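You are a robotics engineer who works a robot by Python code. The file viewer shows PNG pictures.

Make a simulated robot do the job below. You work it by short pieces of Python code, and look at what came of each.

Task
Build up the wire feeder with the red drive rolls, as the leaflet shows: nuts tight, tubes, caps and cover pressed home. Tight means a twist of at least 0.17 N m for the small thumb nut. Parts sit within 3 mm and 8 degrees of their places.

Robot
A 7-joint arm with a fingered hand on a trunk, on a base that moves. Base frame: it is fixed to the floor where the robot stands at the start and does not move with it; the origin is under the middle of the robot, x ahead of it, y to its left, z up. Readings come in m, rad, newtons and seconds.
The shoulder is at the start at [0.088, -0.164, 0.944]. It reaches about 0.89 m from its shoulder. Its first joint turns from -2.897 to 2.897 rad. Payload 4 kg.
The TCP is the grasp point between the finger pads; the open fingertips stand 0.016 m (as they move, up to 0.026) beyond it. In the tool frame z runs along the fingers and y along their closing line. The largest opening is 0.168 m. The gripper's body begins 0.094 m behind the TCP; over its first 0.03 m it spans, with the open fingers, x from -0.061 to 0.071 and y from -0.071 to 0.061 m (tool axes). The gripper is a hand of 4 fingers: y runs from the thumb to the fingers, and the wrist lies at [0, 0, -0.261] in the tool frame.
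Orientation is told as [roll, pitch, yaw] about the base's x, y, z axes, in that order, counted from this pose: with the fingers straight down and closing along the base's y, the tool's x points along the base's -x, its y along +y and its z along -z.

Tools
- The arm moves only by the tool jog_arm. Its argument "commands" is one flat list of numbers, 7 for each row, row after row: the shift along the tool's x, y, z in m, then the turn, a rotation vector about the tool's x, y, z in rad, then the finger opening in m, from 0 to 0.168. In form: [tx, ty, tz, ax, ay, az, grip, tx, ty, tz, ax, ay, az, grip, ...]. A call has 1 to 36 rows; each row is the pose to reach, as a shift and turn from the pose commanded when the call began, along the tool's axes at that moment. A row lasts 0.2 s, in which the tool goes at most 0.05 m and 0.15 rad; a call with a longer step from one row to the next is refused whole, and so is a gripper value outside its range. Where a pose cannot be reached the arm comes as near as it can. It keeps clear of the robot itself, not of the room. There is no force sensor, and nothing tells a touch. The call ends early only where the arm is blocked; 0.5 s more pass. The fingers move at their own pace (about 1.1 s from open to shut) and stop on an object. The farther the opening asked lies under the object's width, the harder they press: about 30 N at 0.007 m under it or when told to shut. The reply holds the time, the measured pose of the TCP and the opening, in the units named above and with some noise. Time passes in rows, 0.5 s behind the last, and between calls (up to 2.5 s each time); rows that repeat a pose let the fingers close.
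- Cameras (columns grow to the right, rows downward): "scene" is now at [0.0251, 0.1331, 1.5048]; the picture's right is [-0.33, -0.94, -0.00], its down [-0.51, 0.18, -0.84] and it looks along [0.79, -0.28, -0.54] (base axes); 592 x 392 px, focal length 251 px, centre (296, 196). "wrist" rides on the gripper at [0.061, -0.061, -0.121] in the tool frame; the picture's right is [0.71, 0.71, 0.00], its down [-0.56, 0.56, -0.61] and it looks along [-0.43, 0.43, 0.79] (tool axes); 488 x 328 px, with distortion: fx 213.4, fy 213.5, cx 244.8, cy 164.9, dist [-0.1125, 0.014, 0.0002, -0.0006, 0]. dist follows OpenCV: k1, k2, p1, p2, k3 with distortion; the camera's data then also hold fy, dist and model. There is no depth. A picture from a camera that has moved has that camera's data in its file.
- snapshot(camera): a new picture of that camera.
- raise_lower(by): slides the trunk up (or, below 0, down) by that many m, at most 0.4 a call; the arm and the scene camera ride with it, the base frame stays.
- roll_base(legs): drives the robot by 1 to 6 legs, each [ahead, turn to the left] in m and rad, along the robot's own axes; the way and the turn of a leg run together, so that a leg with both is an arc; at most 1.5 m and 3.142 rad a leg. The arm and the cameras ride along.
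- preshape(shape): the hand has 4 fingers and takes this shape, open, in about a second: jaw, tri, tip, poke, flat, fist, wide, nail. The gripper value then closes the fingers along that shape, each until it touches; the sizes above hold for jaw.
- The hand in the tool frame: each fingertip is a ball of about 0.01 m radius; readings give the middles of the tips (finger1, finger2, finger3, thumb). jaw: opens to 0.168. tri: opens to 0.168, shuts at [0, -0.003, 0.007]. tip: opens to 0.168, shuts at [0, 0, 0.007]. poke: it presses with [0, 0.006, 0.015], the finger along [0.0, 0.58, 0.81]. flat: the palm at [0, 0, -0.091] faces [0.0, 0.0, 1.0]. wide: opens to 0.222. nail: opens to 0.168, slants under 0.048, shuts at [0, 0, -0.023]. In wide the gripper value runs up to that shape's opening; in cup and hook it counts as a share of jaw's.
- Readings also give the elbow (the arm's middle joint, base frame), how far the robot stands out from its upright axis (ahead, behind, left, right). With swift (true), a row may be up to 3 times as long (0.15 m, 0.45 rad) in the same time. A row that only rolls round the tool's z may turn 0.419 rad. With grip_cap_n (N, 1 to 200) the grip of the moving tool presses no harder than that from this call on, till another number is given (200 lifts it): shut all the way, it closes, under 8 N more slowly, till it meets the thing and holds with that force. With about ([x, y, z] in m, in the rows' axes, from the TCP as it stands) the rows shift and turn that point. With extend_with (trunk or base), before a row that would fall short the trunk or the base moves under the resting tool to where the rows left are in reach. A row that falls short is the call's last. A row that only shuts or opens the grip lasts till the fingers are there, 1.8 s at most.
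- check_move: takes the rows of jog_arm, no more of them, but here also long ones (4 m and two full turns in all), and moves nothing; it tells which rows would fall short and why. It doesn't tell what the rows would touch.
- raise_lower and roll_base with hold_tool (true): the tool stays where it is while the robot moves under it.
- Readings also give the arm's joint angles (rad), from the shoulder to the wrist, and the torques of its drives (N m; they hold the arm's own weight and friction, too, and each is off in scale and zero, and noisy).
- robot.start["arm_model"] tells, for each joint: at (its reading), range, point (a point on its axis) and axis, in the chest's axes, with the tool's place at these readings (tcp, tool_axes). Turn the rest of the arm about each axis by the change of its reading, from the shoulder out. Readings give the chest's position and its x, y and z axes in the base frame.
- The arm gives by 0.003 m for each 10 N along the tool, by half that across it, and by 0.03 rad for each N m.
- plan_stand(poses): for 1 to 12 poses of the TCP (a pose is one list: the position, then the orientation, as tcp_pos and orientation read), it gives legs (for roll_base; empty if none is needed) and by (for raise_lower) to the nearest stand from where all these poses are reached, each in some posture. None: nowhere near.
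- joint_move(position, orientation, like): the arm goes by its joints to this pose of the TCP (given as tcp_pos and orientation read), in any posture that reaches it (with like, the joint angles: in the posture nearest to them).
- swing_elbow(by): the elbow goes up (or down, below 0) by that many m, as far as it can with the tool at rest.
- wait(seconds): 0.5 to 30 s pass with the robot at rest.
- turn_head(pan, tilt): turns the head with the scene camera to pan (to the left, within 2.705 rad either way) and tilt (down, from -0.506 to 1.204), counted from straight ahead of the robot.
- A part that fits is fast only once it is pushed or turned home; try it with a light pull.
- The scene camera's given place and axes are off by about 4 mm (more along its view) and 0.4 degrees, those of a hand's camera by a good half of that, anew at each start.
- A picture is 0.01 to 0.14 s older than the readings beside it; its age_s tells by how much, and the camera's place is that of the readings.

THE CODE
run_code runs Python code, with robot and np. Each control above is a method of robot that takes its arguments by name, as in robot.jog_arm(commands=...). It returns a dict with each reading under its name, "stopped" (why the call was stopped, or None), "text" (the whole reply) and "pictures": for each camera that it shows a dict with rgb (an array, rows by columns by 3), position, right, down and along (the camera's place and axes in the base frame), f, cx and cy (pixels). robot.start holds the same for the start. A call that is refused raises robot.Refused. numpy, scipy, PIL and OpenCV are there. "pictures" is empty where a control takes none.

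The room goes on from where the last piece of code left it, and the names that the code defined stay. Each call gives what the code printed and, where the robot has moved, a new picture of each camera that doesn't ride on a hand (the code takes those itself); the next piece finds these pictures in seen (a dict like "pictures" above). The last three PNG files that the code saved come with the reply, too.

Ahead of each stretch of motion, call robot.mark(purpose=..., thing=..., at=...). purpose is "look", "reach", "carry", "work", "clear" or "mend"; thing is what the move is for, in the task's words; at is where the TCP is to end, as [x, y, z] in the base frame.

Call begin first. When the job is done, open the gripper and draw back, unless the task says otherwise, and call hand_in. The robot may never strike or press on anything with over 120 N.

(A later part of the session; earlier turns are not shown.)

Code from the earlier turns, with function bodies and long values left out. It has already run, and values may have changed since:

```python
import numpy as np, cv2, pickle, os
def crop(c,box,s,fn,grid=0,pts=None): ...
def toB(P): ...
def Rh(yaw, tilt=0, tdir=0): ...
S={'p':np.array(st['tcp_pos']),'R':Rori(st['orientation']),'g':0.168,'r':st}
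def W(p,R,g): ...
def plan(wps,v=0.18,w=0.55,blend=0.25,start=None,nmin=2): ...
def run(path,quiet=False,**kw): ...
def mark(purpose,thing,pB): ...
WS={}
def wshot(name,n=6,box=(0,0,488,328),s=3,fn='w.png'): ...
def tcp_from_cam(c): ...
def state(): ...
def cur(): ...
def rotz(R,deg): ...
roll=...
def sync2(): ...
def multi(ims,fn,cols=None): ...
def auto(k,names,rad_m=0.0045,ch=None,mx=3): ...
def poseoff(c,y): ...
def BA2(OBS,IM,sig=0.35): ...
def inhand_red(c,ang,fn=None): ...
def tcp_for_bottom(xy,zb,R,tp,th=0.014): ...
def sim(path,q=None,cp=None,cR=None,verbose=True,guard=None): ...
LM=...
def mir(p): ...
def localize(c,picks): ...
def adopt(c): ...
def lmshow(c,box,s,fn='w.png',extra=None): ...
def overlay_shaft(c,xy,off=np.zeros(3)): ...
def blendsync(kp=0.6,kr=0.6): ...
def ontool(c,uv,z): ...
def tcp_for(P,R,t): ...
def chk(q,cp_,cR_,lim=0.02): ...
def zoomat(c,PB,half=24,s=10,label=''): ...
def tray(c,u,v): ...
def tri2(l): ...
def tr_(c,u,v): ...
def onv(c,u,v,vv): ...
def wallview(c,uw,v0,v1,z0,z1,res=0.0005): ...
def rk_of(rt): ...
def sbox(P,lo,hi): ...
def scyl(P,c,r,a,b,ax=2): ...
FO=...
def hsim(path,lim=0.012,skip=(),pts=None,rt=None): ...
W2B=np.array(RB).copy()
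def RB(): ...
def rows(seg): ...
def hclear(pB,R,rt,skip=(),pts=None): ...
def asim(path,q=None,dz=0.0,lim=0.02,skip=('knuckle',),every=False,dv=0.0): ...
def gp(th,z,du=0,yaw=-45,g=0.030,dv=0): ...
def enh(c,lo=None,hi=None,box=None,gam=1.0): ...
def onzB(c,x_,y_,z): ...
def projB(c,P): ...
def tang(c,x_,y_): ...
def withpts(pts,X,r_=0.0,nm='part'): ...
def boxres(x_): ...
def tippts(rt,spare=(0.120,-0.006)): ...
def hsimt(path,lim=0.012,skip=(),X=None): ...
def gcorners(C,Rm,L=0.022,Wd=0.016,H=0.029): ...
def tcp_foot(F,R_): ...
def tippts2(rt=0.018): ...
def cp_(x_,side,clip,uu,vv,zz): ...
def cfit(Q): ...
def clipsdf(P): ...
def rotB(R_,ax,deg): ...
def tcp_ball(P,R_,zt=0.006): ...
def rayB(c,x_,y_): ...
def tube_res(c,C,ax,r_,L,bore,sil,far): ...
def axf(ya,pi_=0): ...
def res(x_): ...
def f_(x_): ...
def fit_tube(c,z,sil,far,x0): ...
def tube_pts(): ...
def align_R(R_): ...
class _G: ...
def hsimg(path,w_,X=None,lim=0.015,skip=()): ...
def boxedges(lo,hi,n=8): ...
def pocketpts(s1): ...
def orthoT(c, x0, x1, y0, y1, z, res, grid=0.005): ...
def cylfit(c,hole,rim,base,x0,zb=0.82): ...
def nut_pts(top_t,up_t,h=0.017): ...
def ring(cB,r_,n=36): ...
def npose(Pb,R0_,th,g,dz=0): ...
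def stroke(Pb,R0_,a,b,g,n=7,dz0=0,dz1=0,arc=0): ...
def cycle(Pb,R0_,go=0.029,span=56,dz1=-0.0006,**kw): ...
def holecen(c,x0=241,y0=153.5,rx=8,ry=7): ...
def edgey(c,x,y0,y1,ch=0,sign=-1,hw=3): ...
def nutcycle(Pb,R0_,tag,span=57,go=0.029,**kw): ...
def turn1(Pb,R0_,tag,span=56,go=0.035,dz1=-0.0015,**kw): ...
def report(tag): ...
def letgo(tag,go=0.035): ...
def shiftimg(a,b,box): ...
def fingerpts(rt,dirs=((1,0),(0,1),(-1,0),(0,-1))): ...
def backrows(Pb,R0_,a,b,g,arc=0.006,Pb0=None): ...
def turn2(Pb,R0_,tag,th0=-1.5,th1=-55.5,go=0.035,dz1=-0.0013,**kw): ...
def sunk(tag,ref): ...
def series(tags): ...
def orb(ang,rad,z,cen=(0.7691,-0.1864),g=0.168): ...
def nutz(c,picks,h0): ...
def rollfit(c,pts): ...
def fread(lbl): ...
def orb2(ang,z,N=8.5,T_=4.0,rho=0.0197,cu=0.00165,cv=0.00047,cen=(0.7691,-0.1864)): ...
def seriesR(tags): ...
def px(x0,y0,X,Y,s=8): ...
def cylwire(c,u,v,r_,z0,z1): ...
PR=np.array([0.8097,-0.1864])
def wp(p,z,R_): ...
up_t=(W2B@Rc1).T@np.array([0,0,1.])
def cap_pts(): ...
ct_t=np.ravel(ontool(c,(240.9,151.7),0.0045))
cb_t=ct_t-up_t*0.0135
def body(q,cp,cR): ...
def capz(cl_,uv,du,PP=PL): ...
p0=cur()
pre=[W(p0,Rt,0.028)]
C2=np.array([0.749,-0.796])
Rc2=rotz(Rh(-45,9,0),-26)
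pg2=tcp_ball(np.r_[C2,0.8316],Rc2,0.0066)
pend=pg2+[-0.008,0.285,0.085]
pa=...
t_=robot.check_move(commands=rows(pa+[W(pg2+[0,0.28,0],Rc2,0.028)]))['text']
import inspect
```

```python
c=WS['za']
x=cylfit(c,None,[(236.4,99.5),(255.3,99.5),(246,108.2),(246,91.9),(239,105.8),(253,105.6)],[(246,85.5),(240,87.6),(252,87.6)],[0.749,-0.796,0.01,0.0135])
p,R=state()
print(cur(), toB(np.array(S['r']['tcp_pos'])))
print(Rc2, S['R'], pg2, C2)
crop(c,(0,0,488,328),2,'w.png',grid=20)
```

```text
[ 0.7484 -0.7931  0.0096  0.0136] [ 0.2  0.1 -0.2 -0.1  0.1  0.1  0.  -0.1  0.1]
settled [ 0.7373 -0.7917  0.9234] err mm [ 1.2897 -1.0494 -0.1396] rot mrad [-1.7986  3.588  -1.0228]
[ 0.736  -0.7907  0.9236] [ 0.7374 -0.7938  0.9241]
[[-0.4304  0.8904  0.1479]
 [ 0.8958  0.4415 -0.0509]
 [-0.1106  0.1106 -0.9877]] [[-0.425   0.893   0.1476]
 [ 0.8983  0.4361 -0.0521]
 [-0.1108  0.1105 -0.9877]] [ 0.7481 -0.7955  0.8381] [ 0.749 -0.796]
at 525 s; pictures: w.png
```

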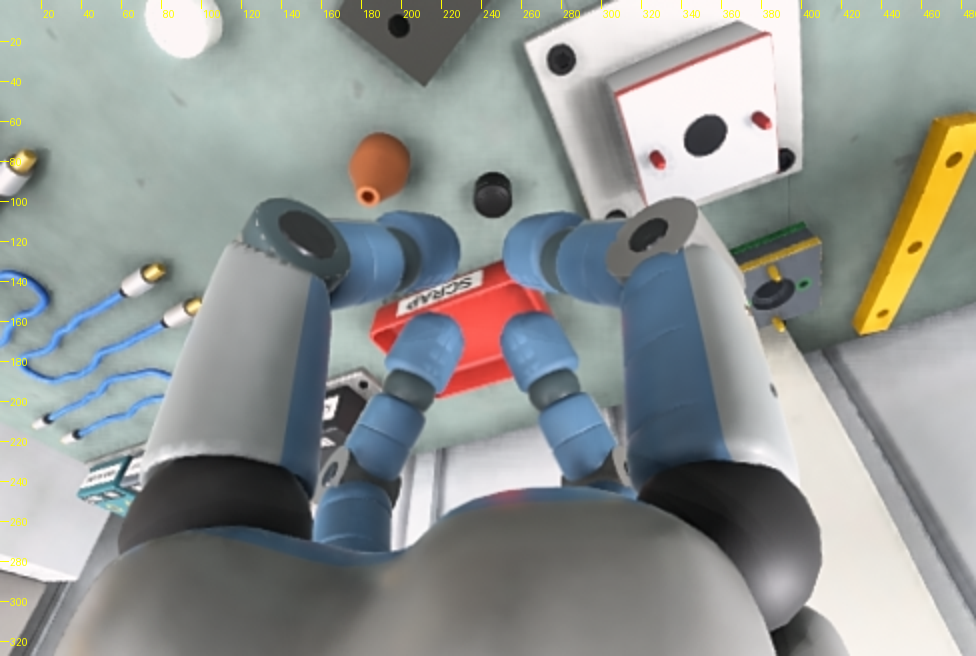

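```python
pz,Rz=tcp_from_cam(WS['za']);print(toB(pz))
rel=np.array([0.7484,-0.7931,0])-toB(pz)*[1,1,0];print(rel)
C2=(cur()+rel)[:2];print(C2)
pg2=tcp_ball([C2[0],C2[1],0.8316],Rc2);print(pg2)
# update obstacle view
for dz in (0,0.005,0.01,0.02): print(dz,{k:v for k,v in hclear(pg2+[0,0,dz],Rc2,0.0235).items() if v[0]<0.02})
ax=(W2B@Rc2)[:,2]
path=plan([W(pg2-ax*0.02,Rc2,0.028)],v=0.12)
asim(path);hsim(path,0.02)
```

```text
[ 0.7373 -0.7917  0.9234]
[ 0.0111 -0.0014  0.    ]
[ 0.7471 -0.7921]
[ 0.7463 -0.7916  0.8375]
0 {'bench': (-0.0016, 'f0d0.0'), 'cap2': (0.0035, 'f0d0.0'), 'fixt': (0.0037, 'f0d0.1'), 'cone': (0.0122, 'f3d0.4'), 'tray': (0.0162, 'f1d0.3')}
0.005 {'bench': (0.0034, 'f0d0.0'), 'cap2': (0.0035, 'f0d0.0'), 'fixt': (0.0068, 'f0d0.1'), 'cone': (0.0137, 'f3d0.3'), 'tray': (0.0168, 'f1d0.2')}
0.01 {'bench': (0.0084, 'f0d0.0'), 'cap2': (0.0041, 'f0d0.0'), 'fixt': (0.0099, 'f0d0.1'), 'cone': (0.0154, 'f3d0.2'), 'tray': (0.0177, 'f1d0.1')}
0.02 {'bench': (0.0184, 'f0d0.0'), 'cap2': (0.0096, 'f0d0.0'), 'fixt': (0.0166, 'f0d0.0'), 'cone': (0.0189, 'f3d0.1'), 'tray': (0.0198, 'f1d0.0')}
n 6 q [ 1.97  0.38  0.24  1.7  -0.1   1.05 -1.02] e 0.0 {}
{'bench': (0.0182, 'f0d0.0', 5), 'cap2': (0.0111, 'f0d0.0', 5), 'fixt': (0.0155, 'f0d0.0', 5), 'cone': (0.0193, 'f3d0.1', 5)}
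at 525 s; pictures: none, as the robot has not moved
```

```python
c=WS['za']
for z in (0.826,0.83,0.835):
    a=onzB(c,265.5,30,z);b=onzB(c,295,107,z);d=(b-a)[:2];d/=np.linalg.norm(d);n_=np.array([-d[1],d[0]])
    print(z,a,b,abs((np.array([0.7484,-0.7931])-a[:2])@n_),n_)
print((W2B@Rc2)[:,0],(W2B@Rc2)[:,1])
mark('reach','black cap',pg2)
r=run(path)
c=wshot('zb',box=(180,80,310,210),s=7)
p,R=state()
```

```text
0.826 [ 0.6978 -0.7497  0.826 ] [ 0.7829 -0.7502  0.826 ] 0.0431258177560951 [0.0053 1.    ]
0.83 [ 0.6968 -0.7496  0.83  ] [ 0.7802 -0.75    0.83  ] 0.043237959583122106 [0.0053 1.    ]
0.835 [ 0.6956 -0.7494  0.835 ] [ 0.7769 -0.7499  0.835 ] 0.043378136866905836 [0.0053 1.    ]
[-0.3177  0.9417 -0.1106] [0.9377 0.3294 0.1106]
t 526.5 tcpB [ 0.7444 -0.7927  0.8564] err [ 0.9603 -2.4357 -0.8799] rot [1.2465 5.1772 2.383 ] w 0.0289 stop None
  q [1.962, 0.384, 0.246, 1.684, -0.099, 1.063, -1.03] tau [-0.8, -0.15, -7.99, -9.23, 0.04, -0.12, 0.0] chest z 0.9377
  tips [[0.0245, -0.0001, 0.0054], [0.0003, 0.023, 0.0067], [-0.0245, -0.0007, 0.0067], [-0.0002, -0.0245, 0.0071]]
settled [ 0.7444 -0.7919  0.8556] err mm [ 0.9365 -1.5938 -1.7068] rot mrad [-0.4142  3.4694  2.8138]
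at 527 s; pictures: scene, w.png
```

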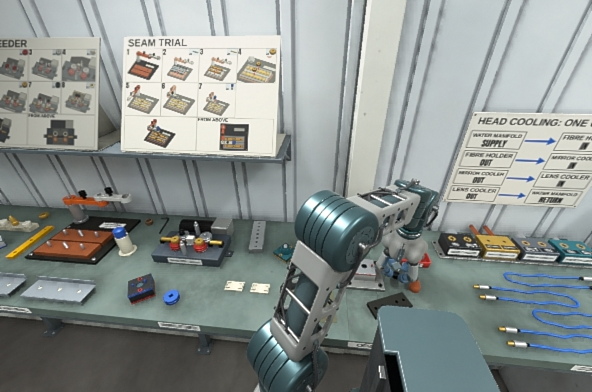

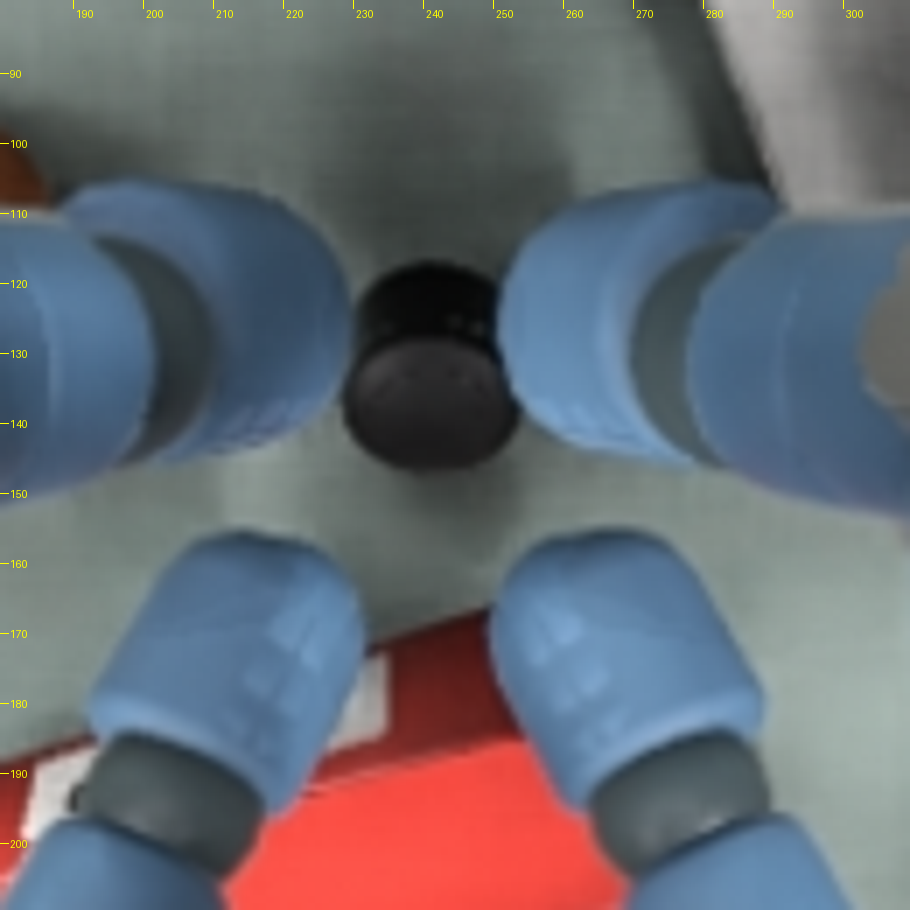

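```python
c=WS['zb']
x=cylfit(c,None,[(228.5,137),(241,146.6),(241,127.4),(232,143.7),(250.5,143.7),(232,130)],[(241,116.6),(234,119),(248,119)],[0.749,-0.796,0.01,0.0135])
pz,Rz=tcp_from_cam(c);print(toB(pz))
def tiltof(R):
    a=(W2B@R)[:,2];return np.rad2deg(np.arccos(-a[2])).round(1),np.rad2deg(np.arctan2(a[1],a[0])).round(0)
for k in ['ya','yb','yc','yd','ye','yf','yg','yh','yi','yj','yk','yl','ym','yn','yo']:
    p_,R_,g_=WS[k]['cmd'];print(k,toB(p_),tiltof(R_),g_,WS[k]['r']['width'])
print(ct_t,cb_t,up_t)
```

```text
[ 0.7476 -0.7936  0.0097  0.0135] [-0.  -0.1 -0.1  0.   0.2  0.1  0.3 -0.1 -0.2]
[ 0.7444 -0.7919  0.8556]
ya [ 0.7543 -0.5722  0.8585] (np.float64(8.0), np.float64(-0.0)) 0.032 0.033
yb [ 0.7537 -0.5712  0.8381] (np.float64(8.0), np.float64(-0.0)) 0.032 0.033
yc [ 0.7537 -0.5701  0.8363] (np.float64(8.0), np.float64(-0.0)) 0.032 0.0329
yd [ 0.7537 -0.5701  0.8363] (np.float64(8.0), np.float64(-0.0)) 0 0.0168
ye [ 0.7537 -0.5701  0.8543] (np.float64(8.0), np.float64(-0.0)) 0 0.0183
yf [ 0.8064 -0.1067  0.9064] (np.float64(13.4), np.float64(0.0)) 0 0.0184
yg [ 0.8065 -0.1069  0.8949] (np.float64(13.4), np.float64(0.0)) 0 0.0186
yh [ 0.8105 -0.1066  0.914 ] (np.float64(14.8), np.float64(-0.0)) 0.028 0.0275
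yi [ 0.8101 -0.1064  0.9135] (np.float64(16.4), np.float64(-0.0)) 0 0.0
Traceback (most recent call last):
  File "code273", line 7, in <module>
    p_,R_,g_=WS[k]['cmd'];print(k,toB(p_),tiltof(R_),g_,WS[k]['r']['width'])
             ~~~~~^^^^^^^
KeyError: 'cmd'
at 527 s; pictures: none, as the robot has not moved
```

```python
print(ct_t,cb_t,up_t)
for k in ['yd','ye','yf','yg']:
    p_,R_,g_=WS[k]['cmd'];print(k,(W2B@R_)@up_t)
multi([crop(WS[k],(200,110,285,185),6,None) if False else None for k in []],'x.png') if False else None
from PIL import Image
ims=[]
for k in ['yd','ye','yf','yg']:
    crop(WS[k],(200,100,285,185),6,'t.png',grid=10);ims.append(Image.open('t.png').copy())
multi(ims,'w.png',2)
# clearance for placing at various tilts
for t in (12,13,14,15,16,17):
    Rp=Rh(-45,t,0);pp=np.array([0.8065,-0.1864,0.895])
    print(t,end=' ');asim([W(pp+[0,0,0.012],Rp,0.018),W(pp,Rp,0.018)],q=np.array([1.0,0.8,0.5,1.0,-0.5,1.2,-1.0]) if False else None,lim=0.03)
```

```text
[-0.0009  0.001   0.0045] [ 0.0004 -0.0004  0.0179] [-0.0984  0.0984 -0.9903]
yd [0. 0. 1.]
ye [0. 0. 1.]
yf [-0.0941  0.      0.9956]
yg [-0.0941  0.      0.9956]
12 n 2 q [ 0.97  0.07  0.2   1.63  0.24  1.12 -0.49] e 0.0 {'shelf/j6': (-0.0045, 0), 'shelf/neck': (-0.0047, 0)}
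13 n 2 q [ 0.96  0.07  0.19  1.65  0.25  1.1  -0.5 ] e 0.0 {'shelf/j6': (-0.0002, 1), 'shelf/neck': (-0.001, 0)}
14 n 2 q [ 0.96  0.08  0.17  1.67  0.26  1.07 -0.5 ] e 0.0 {'shelf/j6': (0.0044, 1), 'shelf/neck': (0.0026, 0)}
15 n 2 q [ 0.95  0.08  0.16  1.69  0.26  1.05 -0.5 ] e 0.0 {'shelf/j6': (0.0089, 1), 'leaf/j6': (0.0089, 1), 'shelf/neck': (0.0068, 0)}
16 n 2 q [ 0.94  0.09  0.15  1.71  0.27  1.02 -0.5 ] e 0.0 {'shelf/j6': (0.0135, 0), 'leaf/j6': (0.013, 1), 'shelf/neck': (0.01, 0)}
17 n 2 q [ 0.93  0.09  0.14  1.73  0.28  1.   -0.51] e 0.0 {'shelf/j6': (0.0179, 0), 'leaf/j6': (0.0174, 1), 'shelf/neck': (0.0139, 0), 'leaf/neck': (0.0123, 0)}
at 527 s; pictures: t.png, w.png
```

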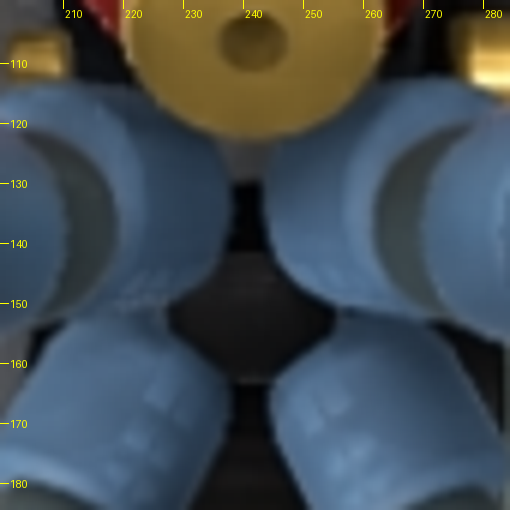

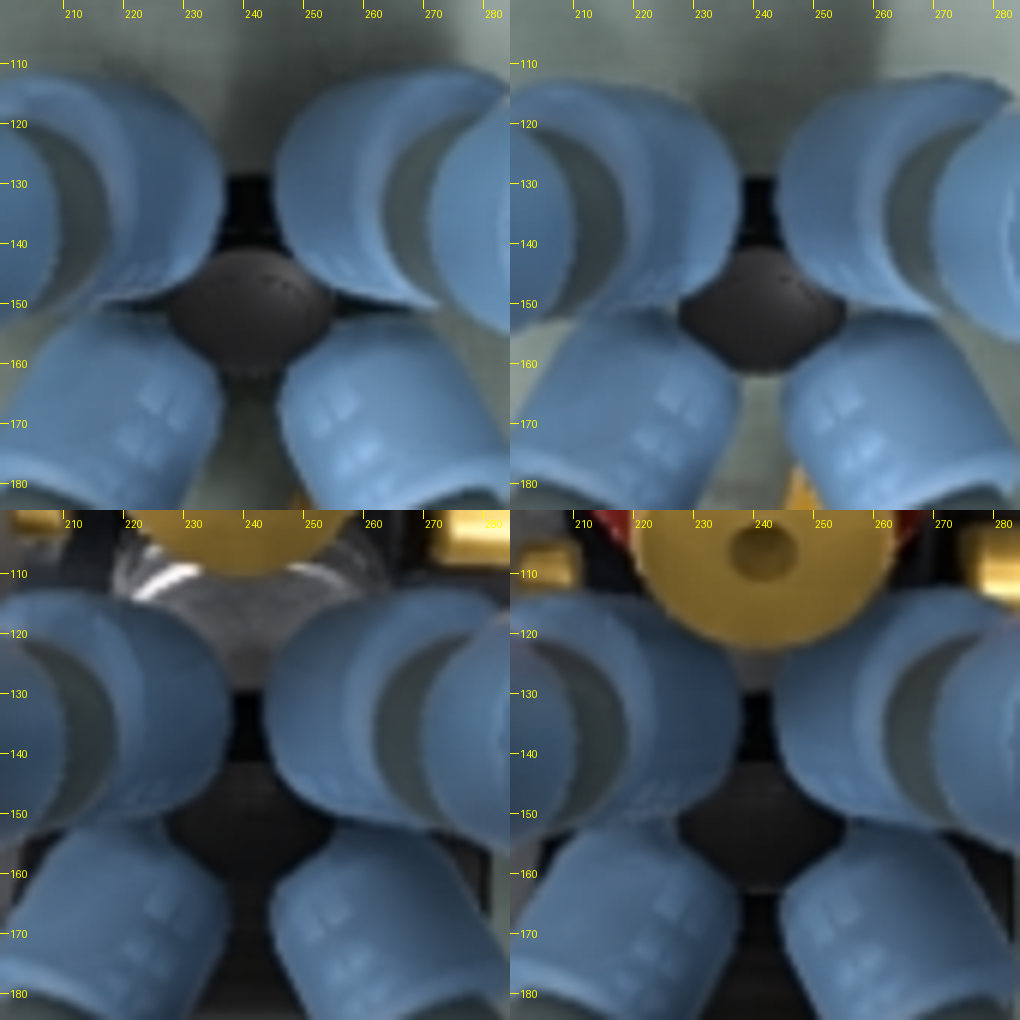

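```python
pg2=np.array([0.7460,-0.7916,0.8385])
mark('reach','black cap',pg2)
r=run(plan([W(pg2,Rc2,0.028)],v=0.05))
c=wshot('zc',box=(200,100,285,185),s=6,fn='t.png');a=Image.open('t.png').copy()
crop(WS['yc'],(200,100,285,185),6,'t.png',grid=10);b=Image.open('t.png').copy()
multi([a,b],'w.png',2)
p,R=state()
print(toB(tcp_from_cam(WS['yc'])[0]),toB(np.array(WS['yc']['r']['tcp_pos'])),WS['yc']['r']['joint torques'])
```

```text
t 527.7 tcpB [ 0.7471 -0.7923  0.8395] err [ 1.081  -0.7262  1.    ] rot [-0.6475  4.5346  2.3785] w 0.029 stop None
  q [1.955, 0.386, 0.276, 1.705, -0.089, 1.014, -1.037] tau [-0.82, -0.04, -6.67, -7.38, 0.02, -0.37, -0.03] chest z 0.9377
  tips [[0.0245, -0.0001, 0.0054], [0.0003, 0.023, 0.0067], [-0.0245, -0.0007, 0.0067], [-0.0003, -0.0232, 0.0062]]
settled [ 0.7468 -0.7931  0.8388] err mm [ 0.783  -1.5328  0.2988] rot mrad [-0.8883  4.5011  3.7761]
[ 0.7545 -0.5728  0.8389] [ 0.7538 -0.5711  0.8401] [-1.07, -0.33, -8.36, -6.95, -0.16, 0.01, -0.06]
at 528 s; pictures: scene, t.png, w.png
```

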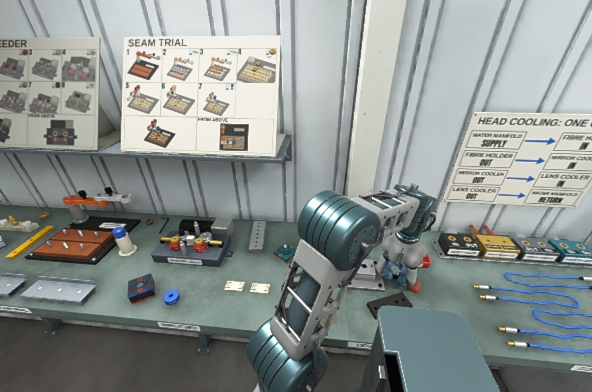

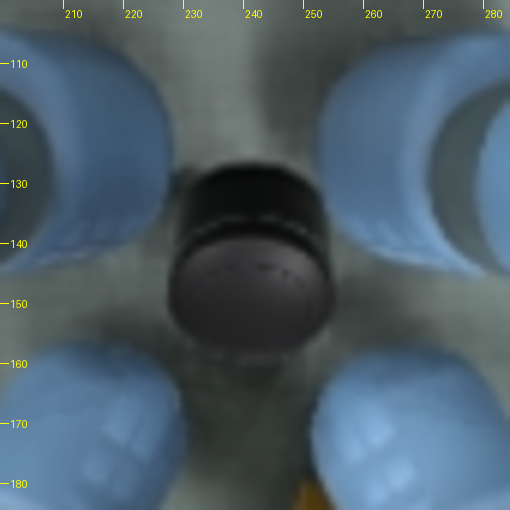

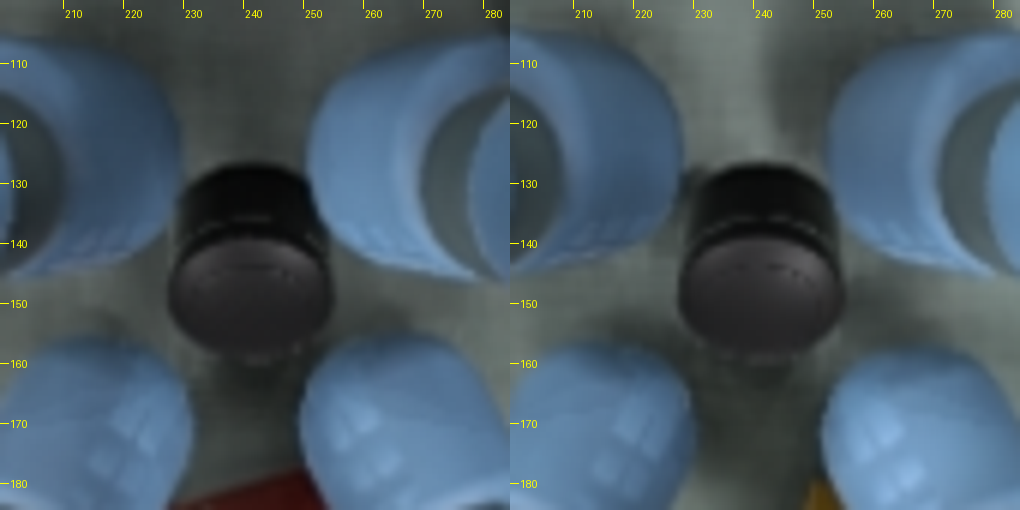

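```python
r=run([W(pg2,Rc2,0.0)]*2,grip_cap_n=8)
c=wshot('zd',box=(200,100,285,185),s=6,fn='t.png');a=Image.open('t.png').copy()
crop(WS['yd'],(200,100,285,185),6,'t.png',grid=10);b=Image.open('t.png').copy()
multi([a,b],'w.png',2)
```

```text
t 528.6 tcpB [ 0.747  -0.792   0.8398] err [ 1.0185 -0.4162  1.3   ] rot [-0.6475  4.5346  2.3785] w 0.0151 stop None
  q [1.955, 0.386, 0.276, 1.705, -0.089, 1.014, -1.037] tau [-0.11, -0.12, -6.86, -7.6, -0.2, -0.29, 0.0] chest z 0.9377
  tips [[0.0176, 0.0001, 0.0063], [-0.0004, 0.0181, 0.0073], [-0.0169, -0.0006, 0.0084], [-0.0006, -0.0197, 0.0073]]
at 529 s; pictures: scene, t.png, w.png
```

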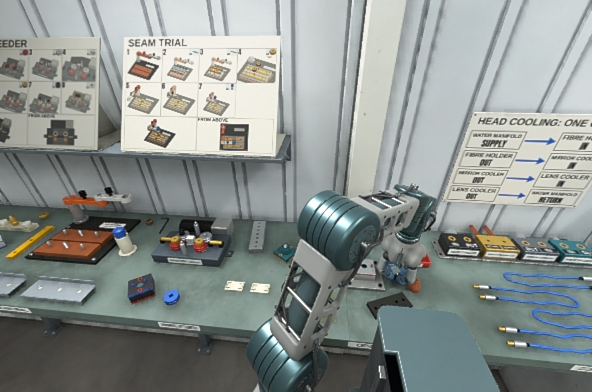

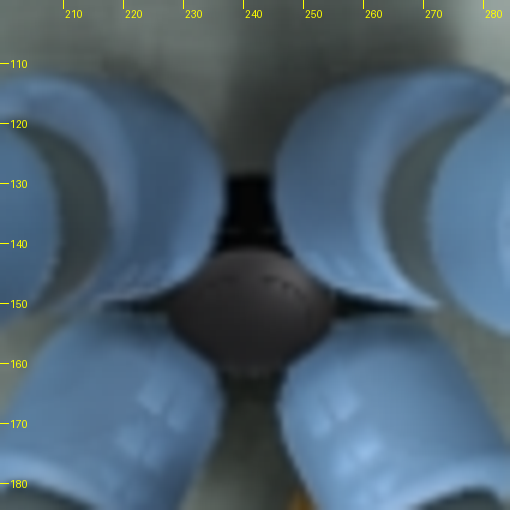

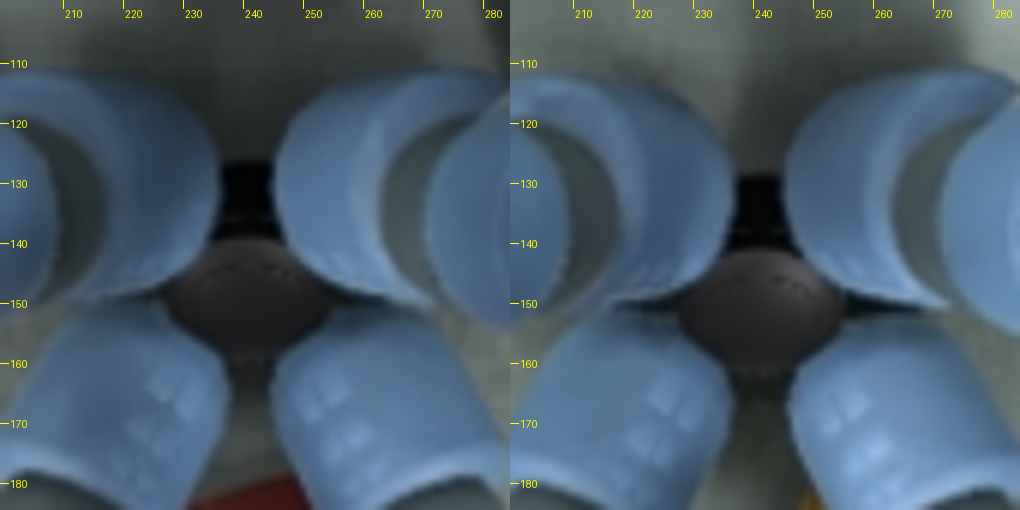

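```python
for k in ['yd','ye','yf','zd']: print(k,WS[k]['r']['width'],WS[k]['r']['fingertips'],toB(tcp_from_cam(WS[k])[0]),WS[k]['r']['joint torques'])
c=WS['zd']
print(cylfit(c,None,[(240.5,138.7),(240.5,158.5),(227,149),(254.5,149)],[(240.5,126.3)],[0.7476,-0.7936,0.01,0.0135]))
p,R=tcp_from_cam(c);pB=toB(p)
for t in c['r']['fingertips']: print(pB+(W2B@R)@np.array(t))
c=WS['yd']
print(cylfit(c,None,[(241,140.9),(241,161.5),(227.5,151),(255,151)],[(241,128.3)],[0.7556,-0.572,0.01,0.0135]))
p,R=tcp_from_cam(c);pB=toB(p)
for t in c['r']['fingertips']: print(pB+(W2B@R)@np.array(t))
```

```text
yd 0.0168 [[0.0181, -0.0004, 0.0068], [0.0008, 0.019, 0.0068], [-0.0178, 0.0001, 0.0068], [0.0001, -0.0173, 0.0079]] [ 0.7544 -0.5721  0.8385] [-0.36, -0.24, -8.29, -7.75, -0.3, -0.11, -0.01]
ye 0.0183 [[0.0171, 0.0003, 0.0065], [0.0002, 0.0183, 0.0059], [-0.0174, 0.0001, 0.0056], [-0.0007, -0.0168, 0.0066]] [ 0.7516 -0.5718  0.8548] [0.06, -0.02, -9.28, -8.76, -0.23, -0.07, -0.01]
yf 0.0184 [[0.0171, -0.0002, 0.0049], [0.0002, 0.0183, 0.0059], [-0.0174, 0.0001, 0.0056], [0.0007, -0.0162, 0.0058]] [ 0.8049 -0.1066  0.9069] [1.7, 0.75, -4.42, -8.68, 0.19, -0.42, 0.01]
zd 0.0151 [[0.0176, 0.0001, 0.0063], [-0.0004, 0.0181, 0.0073], [-0.0169, -0.0006, 0.0084], [-0.0006, -0.0197, 0.0073]] [ 0.7468 -0.7928  0.839 ] [-0.11, -0.12, -6.86, -7.6, -0.2, -0.29, 0.0]
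[ 0.7471 -0.793   0.0096  0.0138] [-0.1 -0.1  0.1  0.1 -0. ]
[ 0.7471 -0.793   0.0096  0.0138]
[ 0.7421 -0.7767  0.8309]
[ 0.7649 -0.7877  0.8338]
[ 0.7529 -0.8095  0.8325]
[ 0.7296 -0.8004  0.8298]
[ 0.7561 -0.5718  0.0098  0.0144] [ 0.1  0.  -0.1 -0.1 -0. ]
[ 0.7561 -0.5718  0.0098  0.0144]
[ 0.7424 -0.5595  0.8299]
[ 0.7682 -0.5581  0.8335]
[ 0.7678 -0.5846  0.8335]
[ 0.7432 -0.5842  0.829 ]
at 529 s; pictures: none, as the robot has not moved
```

```python
PRu=np.array([0.8097,-0.1864])
mark('carry','black cap',[0.8065,-0.1864,0.9064])
r=run([W(pg2+[0,0,d],Rc2,0.0) for d in (0.001,0.003,0.006,0.011,0.018)])
c=wshot('ze',box=(200,100,285,185),s=6,fn='t.png');a=Image.open('t.png').copy()
crop(WS['ye'],(200,100,285,185),6,'t.png',grid=10);b=Image.open('t.png').copy()
multi([a,b],'w.png',2)
```

```text
t 530.2 tcpB [ 0.7475 -0.793   0.8579] err [ 1.504  -1.3828  1.4   ] rot [-0.652   4.5339  4.3785] w 0.0185 stop None
  q [1.957, 0.384, 0.258, 1.67, -0.099, 1.065, -1.026] tau [0.23, -0.01, -7.72, -8.58, -0.12, -0.23, -0.04] chest z 0.9377
  tips [[0.0184, 0.0003, 0.0061], [-0.0002, 0.0159, 0.0059], [-0.0163, 0.0001, 0.0057], [0.0, -0.0167, 0.0063]]
at 530 s; pictures: scene, t.png, w.png
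```

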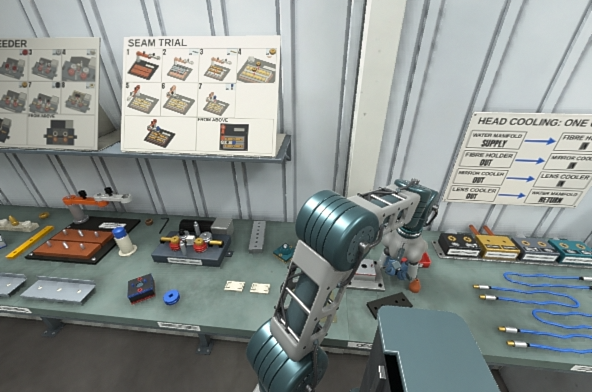

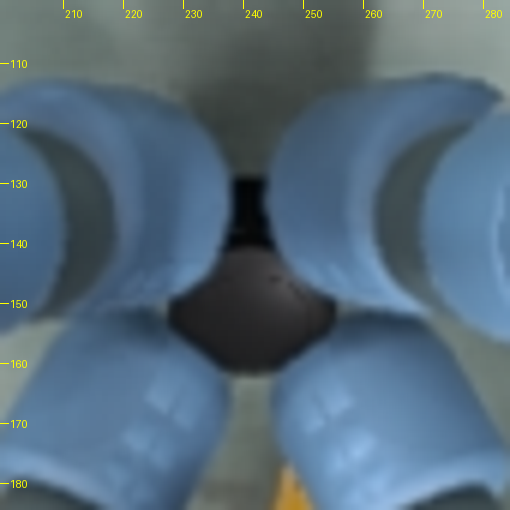

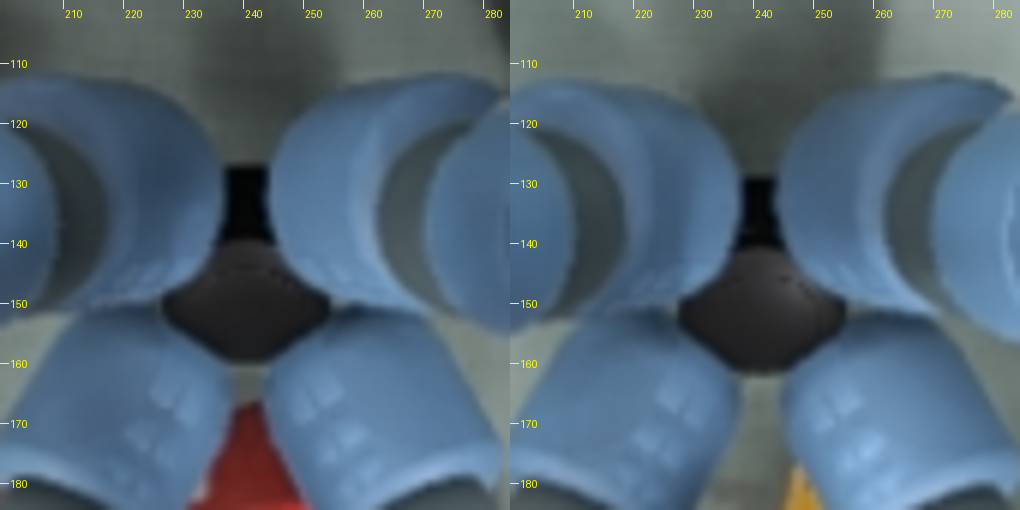

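```python
c=WS['ze']
print(ontool(WS['ye'],(241.3,151),0.0046), ontool(c,(240.4,149.4),0.0048))
ct_t=ontool(c,(240.4,149.4),0.0048)
up_t=(W2B@Rc2).T@np.array([0,0,1.]);cb_t=ct_t-up_t*0.0135;print(ct_t,cb_t,up_t)
Rp=Rh(-45,14.7,0)
def tcp_for_cb(P,R_): return np.array(P)-(W2B@R_)@cb_t
ph=tcp_for_cb([0.8097,-0.1864,0.8890],Rp);print(ph)
Rm=Rh(-45,17,0)
Rm1=rotz(Rh(-45,12,0),-20)
wps=[W([0.735,-0.785,0.915],rotz(Rh(-45,10,0),-25),0),W([0.70,-0.68,0.945],Rm1,0),W([0.69,-0.45,0.945],Rm,0),W([0.70,-0.26,0.945],Rm,0),W([0.745,-0.19,0.945],Rh(-45,17,0),0),W([0.79,-0.1864,0.925],Rh(-45,17,0),0),W(ph,Rp,0)]
path=plan(wps,v=0.2)
q=asim(path,lim=0.03)
hsim(path,0.02,skip=('cap2',),pts=withpts(fingerpts(0.0175),cap_pts()))
print(robot.check_move(commands=rows(path[:36]))['text'])
```

```text
[-0.0003  0.0008  0.0046] [ 0.0001 -0.0005  0.0048]
[ 0.0001 -0.0005  0.0048] [ 0.0016 -0.002   0.0181] [-0.1106  0.1106 -0.9877]
[ 0.8076 -0.1861  0.9072]
n 22 q [ 0.86  0.21  0.17  1.63  0.26  1.1  -0.55] e 0.0 {'shelf/j6': (0.0073, 21), 'leaf/j6': (0.0073, 21), 'shelf/neck': (0.0046, 21)}
{'bench': (0.0197, 'f3d0.0', 0), 'postR': (0.0122, 'f1d0.3', 21), 'rFR': (0.0143, 'f3d0.0', 21), 'rRR': (0.0069, 'part', 21), 'guide': (0.0099, 'f0d0.0', 21), 'clips': (0.0194, 'f3d0.0', 21), 'tubeR': (0.016, 'f3d0.0', 21), 'nutR': (0.0067, 'f0d0.0', 20)}
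every row is in reach
fingertips at the last pose, as now bent (base frame): [[0.813, -0.077, 0.897], [0.837, -0.075, 0.903], [0.84, -0.098, 0.904], [0.817, -0.101, 0.898]]
at 530 s; pictures: scene
```

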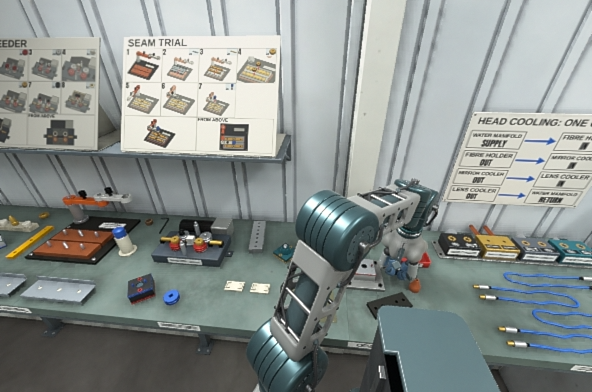

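```python
Rp=Rh(-45,15.6,0)
ph=tcp_for_cb([0.8090,-0.1864,0.8895],Rp);print(ph)
wps=[W([0.735,-0.785,0.915],rotz(Rh(-45,10,0),-25),0),W([0.70,-0.68,0.945],Rm1,0),W([0.69,-0.45,0.945],Rm,0),W([0.70,-0.26,0.945],Rm,0),W([0.745,-0.19,0.945],Rh(-45,17,0),0),W([0.795,-0.1864,0.927],Rh(-45,17,0),0),W(ph,Rp,0)]
path=plan(wps,v=0.18)
q=asim(path,lim=0.06)
hsim(path,0.012,skip=('cap2',),pts=withpts(fingerpts(0.0175),cap_pts()))
mark('carry','black cap',ph)
r=run(path)
c=wshot('zf',box=(120,0,370,200),s=4)
p,R=state()
```

```text
[ 0.8066 -0.1861  0.9076]
n 24 q [ 0.85  0.21  0.16  1.65  0.27  1.08 -0.55] e 0.0 {'shelf/j6': (0.0123, 23), 'leaf/j6': (0.0123, 23), 'bracket/j6': (0.0529, 11), 'bench/j2': (0.0331, 10), 'shelf/neck': (0.0081, 23), 'bracket/neck': (0.0515, 12)}
{'rRR': (0.0077, 'part', 23), 'guide': (0.0101, 'f0d0.0', 23), 'nutR': (0.0082, 'f0d0.0', 22)}
t 536.1 tcpB [ 0.8075 -0.1881  0.9051] err [ 0.8995 -1.99   -2.5488] rot [3.8426 2.2407 3.8632] w 0.0181 stop None
  q [0.855, 0.223, 0.159, 1.649, 0.258, 1.077, -0.55] tau [0.06, -0.06, -7.26, -8.98, 0.08, -0.38, -0.02] chest z 0.9378
  tips [[0.0181, -0.0003, 0.0058], [-0.0002, 0.0159, 0.0059], [-0.0154, -0.0003, 0.0062], [0.0, -0.0167, 0.0063]]
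settled [ 0.8072 -0.1874  0.9054] err mm [ 0.5972 -1.3619 -2.2142] rot mrad [1.9964 3.8249 2.5609]
at 536 s; pictures: scene, w.png
```

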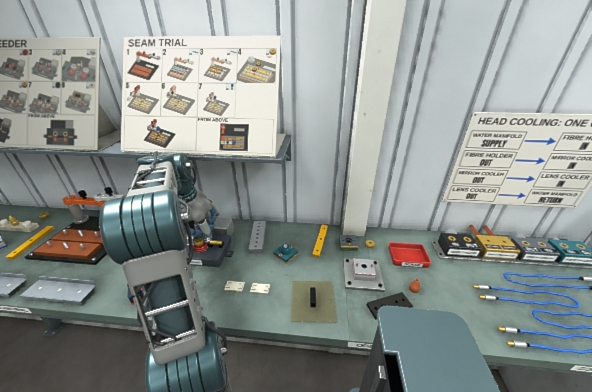

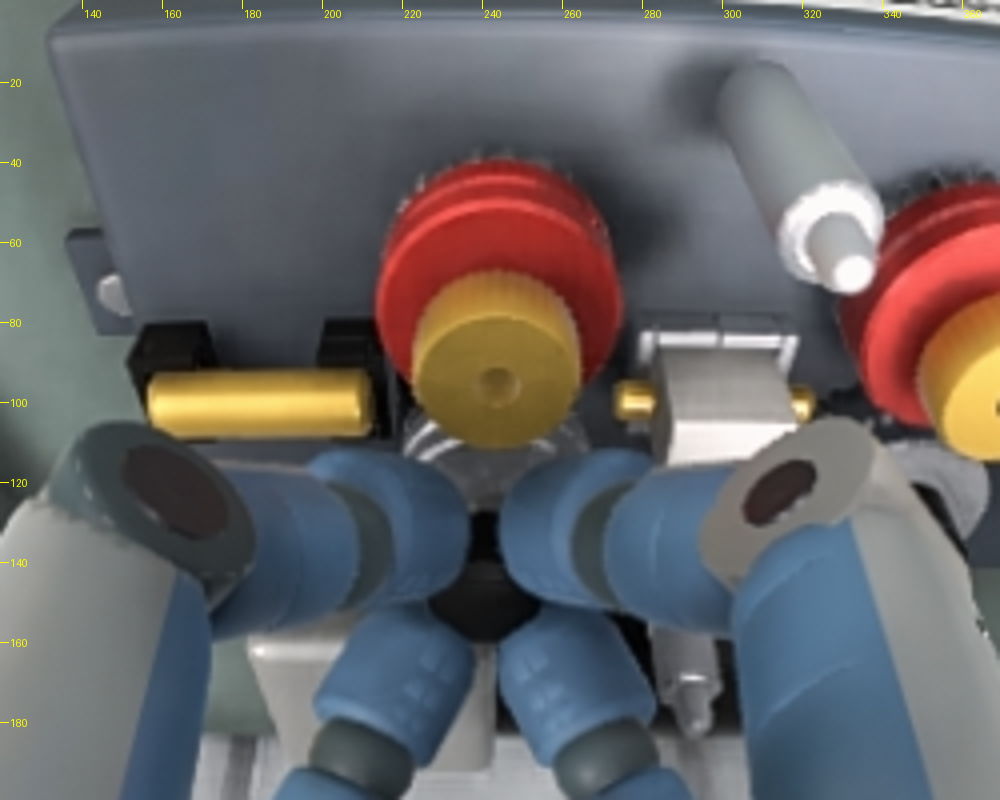

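```python
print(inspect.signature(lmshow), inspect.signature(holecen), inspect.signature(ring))
lmshow(WS['zf'],(210,30,390,200),6)
c=WS['zf']
for k in ['nutR','nutL','postF','shF','postR','shR','skFR','skFL','co1R','co2R','ci1R','ci2R','pinR']: print(k,projB(c,LM[k]))
```

```text
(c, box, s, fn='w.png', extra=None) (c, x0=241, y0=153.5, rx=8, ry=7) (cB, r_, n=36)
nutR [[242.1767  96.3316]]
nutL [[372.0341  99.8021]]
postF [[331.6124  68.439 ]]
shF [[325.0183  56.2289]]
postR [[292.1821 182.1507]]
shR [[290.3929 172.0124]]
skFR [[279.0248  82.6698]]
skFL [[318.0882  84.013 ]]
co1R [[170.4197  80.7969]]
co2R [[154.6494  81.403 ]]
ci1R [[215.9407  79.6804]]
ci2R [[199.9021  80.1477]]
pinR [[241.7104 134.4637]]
at 536 s; pictures: w.png
```

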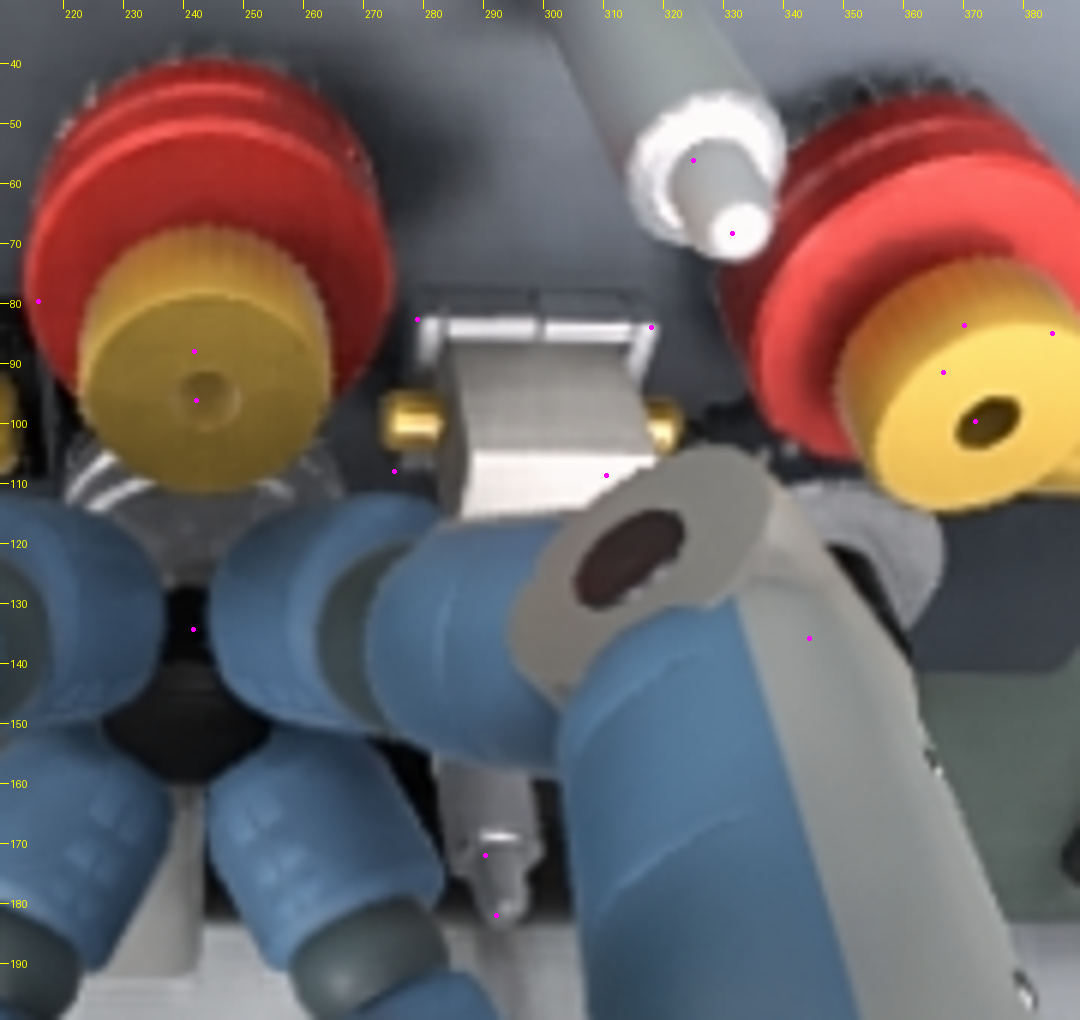

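```python
c=WS['zf']
c2=localize(c,dict(nutR=(244.0,95.8),nutL=(374.0,99.7),postF=(332.7,67.8),postR=(293.8,181.3),skFR=(279.9,82.3),skFL=(319,83.5),co1R=(171.5,80.0),co2R=(155.7,80.4),ci2R=(200.6,79.3)))
p,R=tcp_from_cam(c2);pB=toB(p);cb=pB+(W2B@R)@cb_t;ct=pB+(W2B@R)@ct_t
print('tcp',pB,'cmd',cur(),'cap bottom',cb,'top',ct,PR,LM['pinR'])
# same for cap 1 hover for comparison
print(toB(tcp_from_cam(WS['yf'])[0]),toB(tcp_from_cam(WS['yg'])[0]))
crop(c,(215,110,270,170),14,'w.png',grid=5)
```

```text
offset [-1.1107 -1.1736  0.2457  0.1286 -0.6518  0.2382] res px [-0.5 -0.2 -0.8 -0.4  0.5 -0.  -0.7  0.3  0.2 -0.2  0.2  0.  -0.   0.1 -0.   0.3  0.4  0.2]
tcp [ 0.8074 -0.1882  0.9058] cmd [ 0.8066 -0.1861  0.9076] cap bottom [ 0.8098 -0.1885  0.8877] top [ 0.8083 -0.1885  0.9011] [ 0.8097 -0.1864] [ 0.809  -0.1869  0.8849]
[ 0.8049 -0.1066  0.9069] [ 0.8073 -0.1071  0.8944]
at 536 s; pictures: w.png
```

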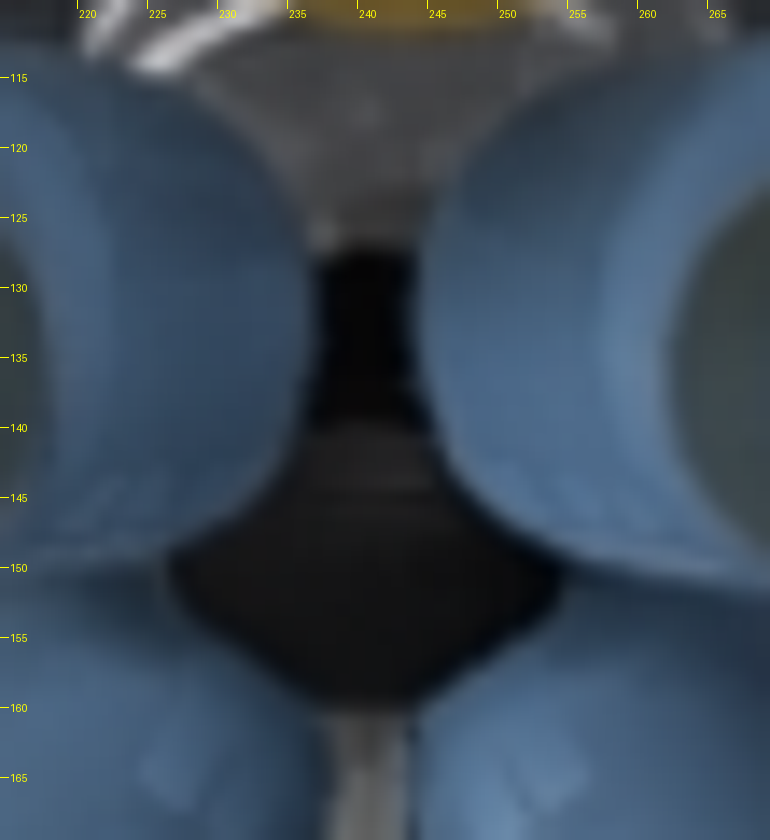

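```python
offp=pB-cur();print(offp)
Rp=Rh(-45,14.8,0)
p1=tcp_for_cb([0.8094,-0.1864,0.8865],Rp)-offp;print(p1)
path=[W(p1,Rp,0)]*2
asim(path,lim=0.02)
mark('carry','black cap',tcp_for_cb([0.8094,-0.1864,0.878],Rp))
r=run(path)
c=wshot('zg',fn=None);lmshow(c,(210,30,390,200),6)
for k in ['nutR','nutL','postF','postR','skFR','skFL','co1R','co2R','ci2R']: print(k,projB(c,LM[k]))
```

```text
[ 0.0008 -0.0021 -0.0018]
[ 0.8064 -0.184   0.9065]
n 2 q [ 0.85  0.22  0.17  1.63  0.26  1.09 -0.54] e 0.0 {'shelf/j6': (0.0088, 0), 'leaf/j6': (0.0088, 0), 'shelf/neck': (0.0063, 1), 'leaf/neck': (0.0063, 1)}
t 537.0 tcpB [ 0.8074 -0.1865  0.9057] err [ 0.9798 -2.4554 -0.8227] rot [-0.0281  0.9264  1.6391] w 0.0181 stop None
  q [0.855, 0.22, 0.175, 1.63, 0.258, 1.094, -0.548] tau [0.03, 0.07, -7.52, -9.0, 0.06, -0.36, -0.03] chest z 0.9378
  tips [[0.0177, 0.0003, 0.0062], [-0.0002, 0.0159, 0.0059], [-0.0154, -0.0003, 0.0062], [0.0, -0.0167, 0.0063]]
nutR [[238.7092  97.9296]]
nutL [[369.5773 101.3935]]
postF [[327.5642  69.3674]]
postR [[289.9425 184.5044]]
skFR [[276.3582  84.5209]]
skFL [[315.6117  85.8518]]
co1R [[167.7976  82.6639]]
co2R [[152.0888  83.2601]]
ci2R [[197.2663  82.0466]]
at 537 s; pictures: scene, w.png
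```

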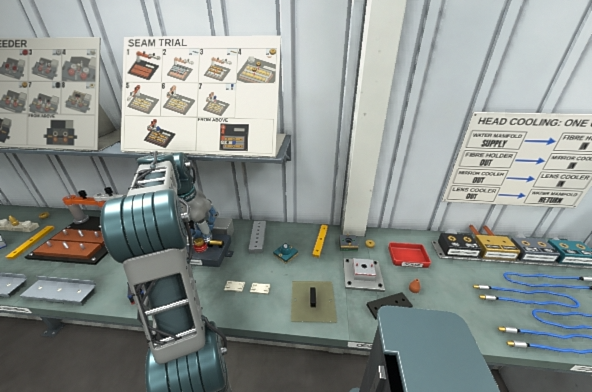

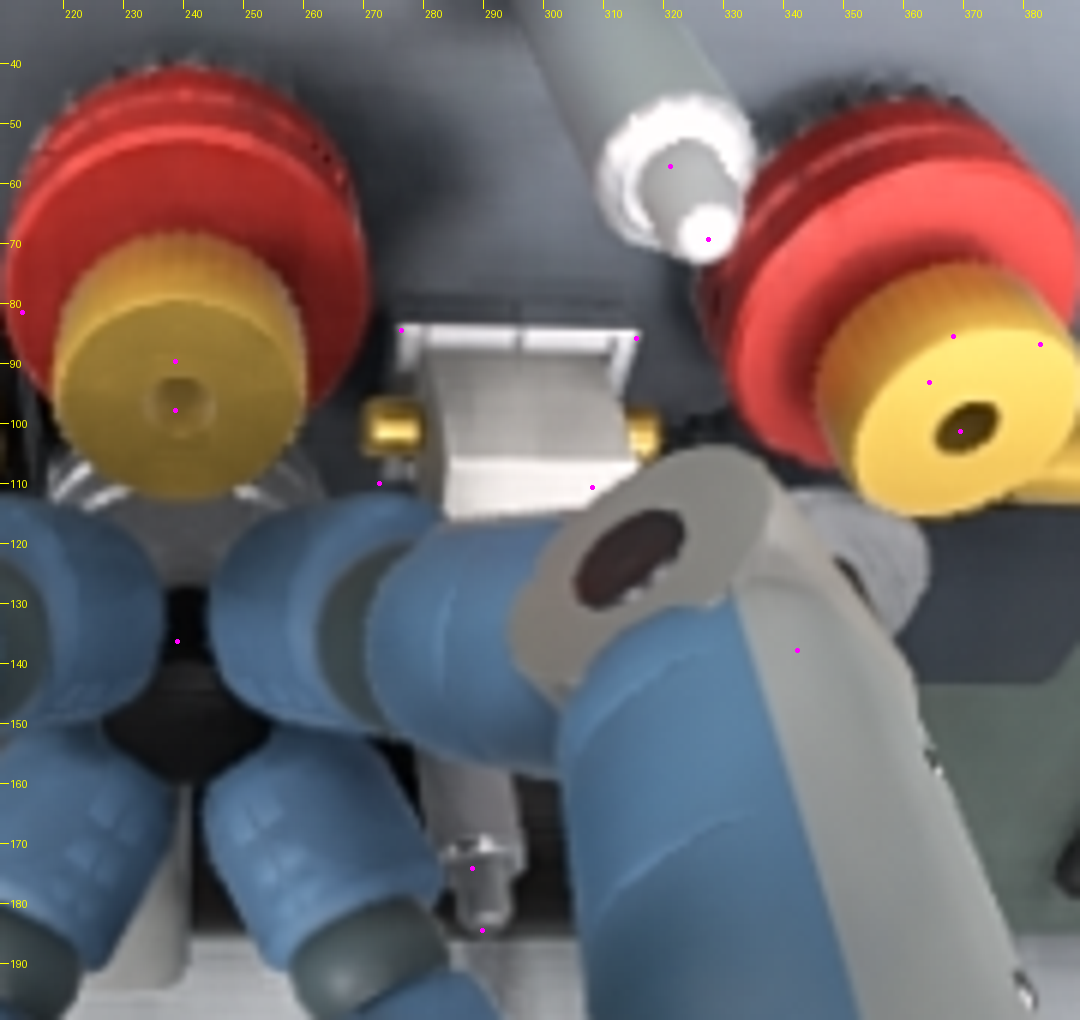

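```python
c=WS['zg']
c2=localize(c,dict(nutR=(239.4,97.1),nutL=(370.6,100.5),postF=(327.6,68.3),postR=(290.3,183.0),skFR=(276.2,83.7),skFL=(315.8,85.0)))
p,R=tcp_from_cam(c2);pB=toB(p);cb=pB+(W2B@R)@cb_t;ct=pB+(W2B@R)@ct_t
print('tcp',pB,'cmd',cur(),'cap bottom',cb,'top',ct)
```

```text
offset [-0.0077 -0.9011 -0.7891  0.0263 -0.2247  0.7065] res px [-0.2 -0.1 -0.9 -0.1  0.2 -0.  -0.   0.5  0.5  0.   0.   0. ]
tcp [ 0.8071 -0.1857  0.9046] cmd [ 0.8064 -0.184   0.9065] cap bottom [ 0.8092 -0.186   0.8864] top [ 0.8079 -0.186   0.8999]
at 537 s; pictures: none, as the robot has not moved
```

```python
p2=cur()+[0.0003,-0.0002,-0.0100]
r=run([W(cur()+(p2-cur())*t,Rp,0) for t in (0.2,0.45,0.7,0.9,1)])
c=wshot('zh',box=(200,70,300,185),s=6,fn='t.png');a=Image.open('t.png').copy()
crop(WS['yg'],(200,70,300,185),6,'t.png',grid=10);b=Image.open('t.png').copy()
multi([a,b],'w.png',2)
p,R=state()
```

```text
t 538.5 tcpB [ 0.8076 -0.1869  0.8975] err [ 0.9286 -2.6891  0.9773] rot [-0.0281  0.9264  1.6391] w 0.0177 stop None
  q [0.855, 0.223, 0.18, 1.655, 0.243, 1.066, -0.534] tau [-0.21, -0.17, -6.49, -8.18, 0.12, -0.11, -0.06] chest z 0.9379
  tips [[0.017, -0.0003, 0.0059], [-0.0002, 0.0167, 0.0052], [-0.0154, -0.0003, 0.0062], [0.0, -0.0167, 0.0063]]
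settled [ 0.8077 -0.1856  0.8945] err mm [ 1.0431 -1.433  -2.0243] rot mrad [0.6985 2.4513 2.0582]
at 539 s; pictures: scene, t.png, w.png
```

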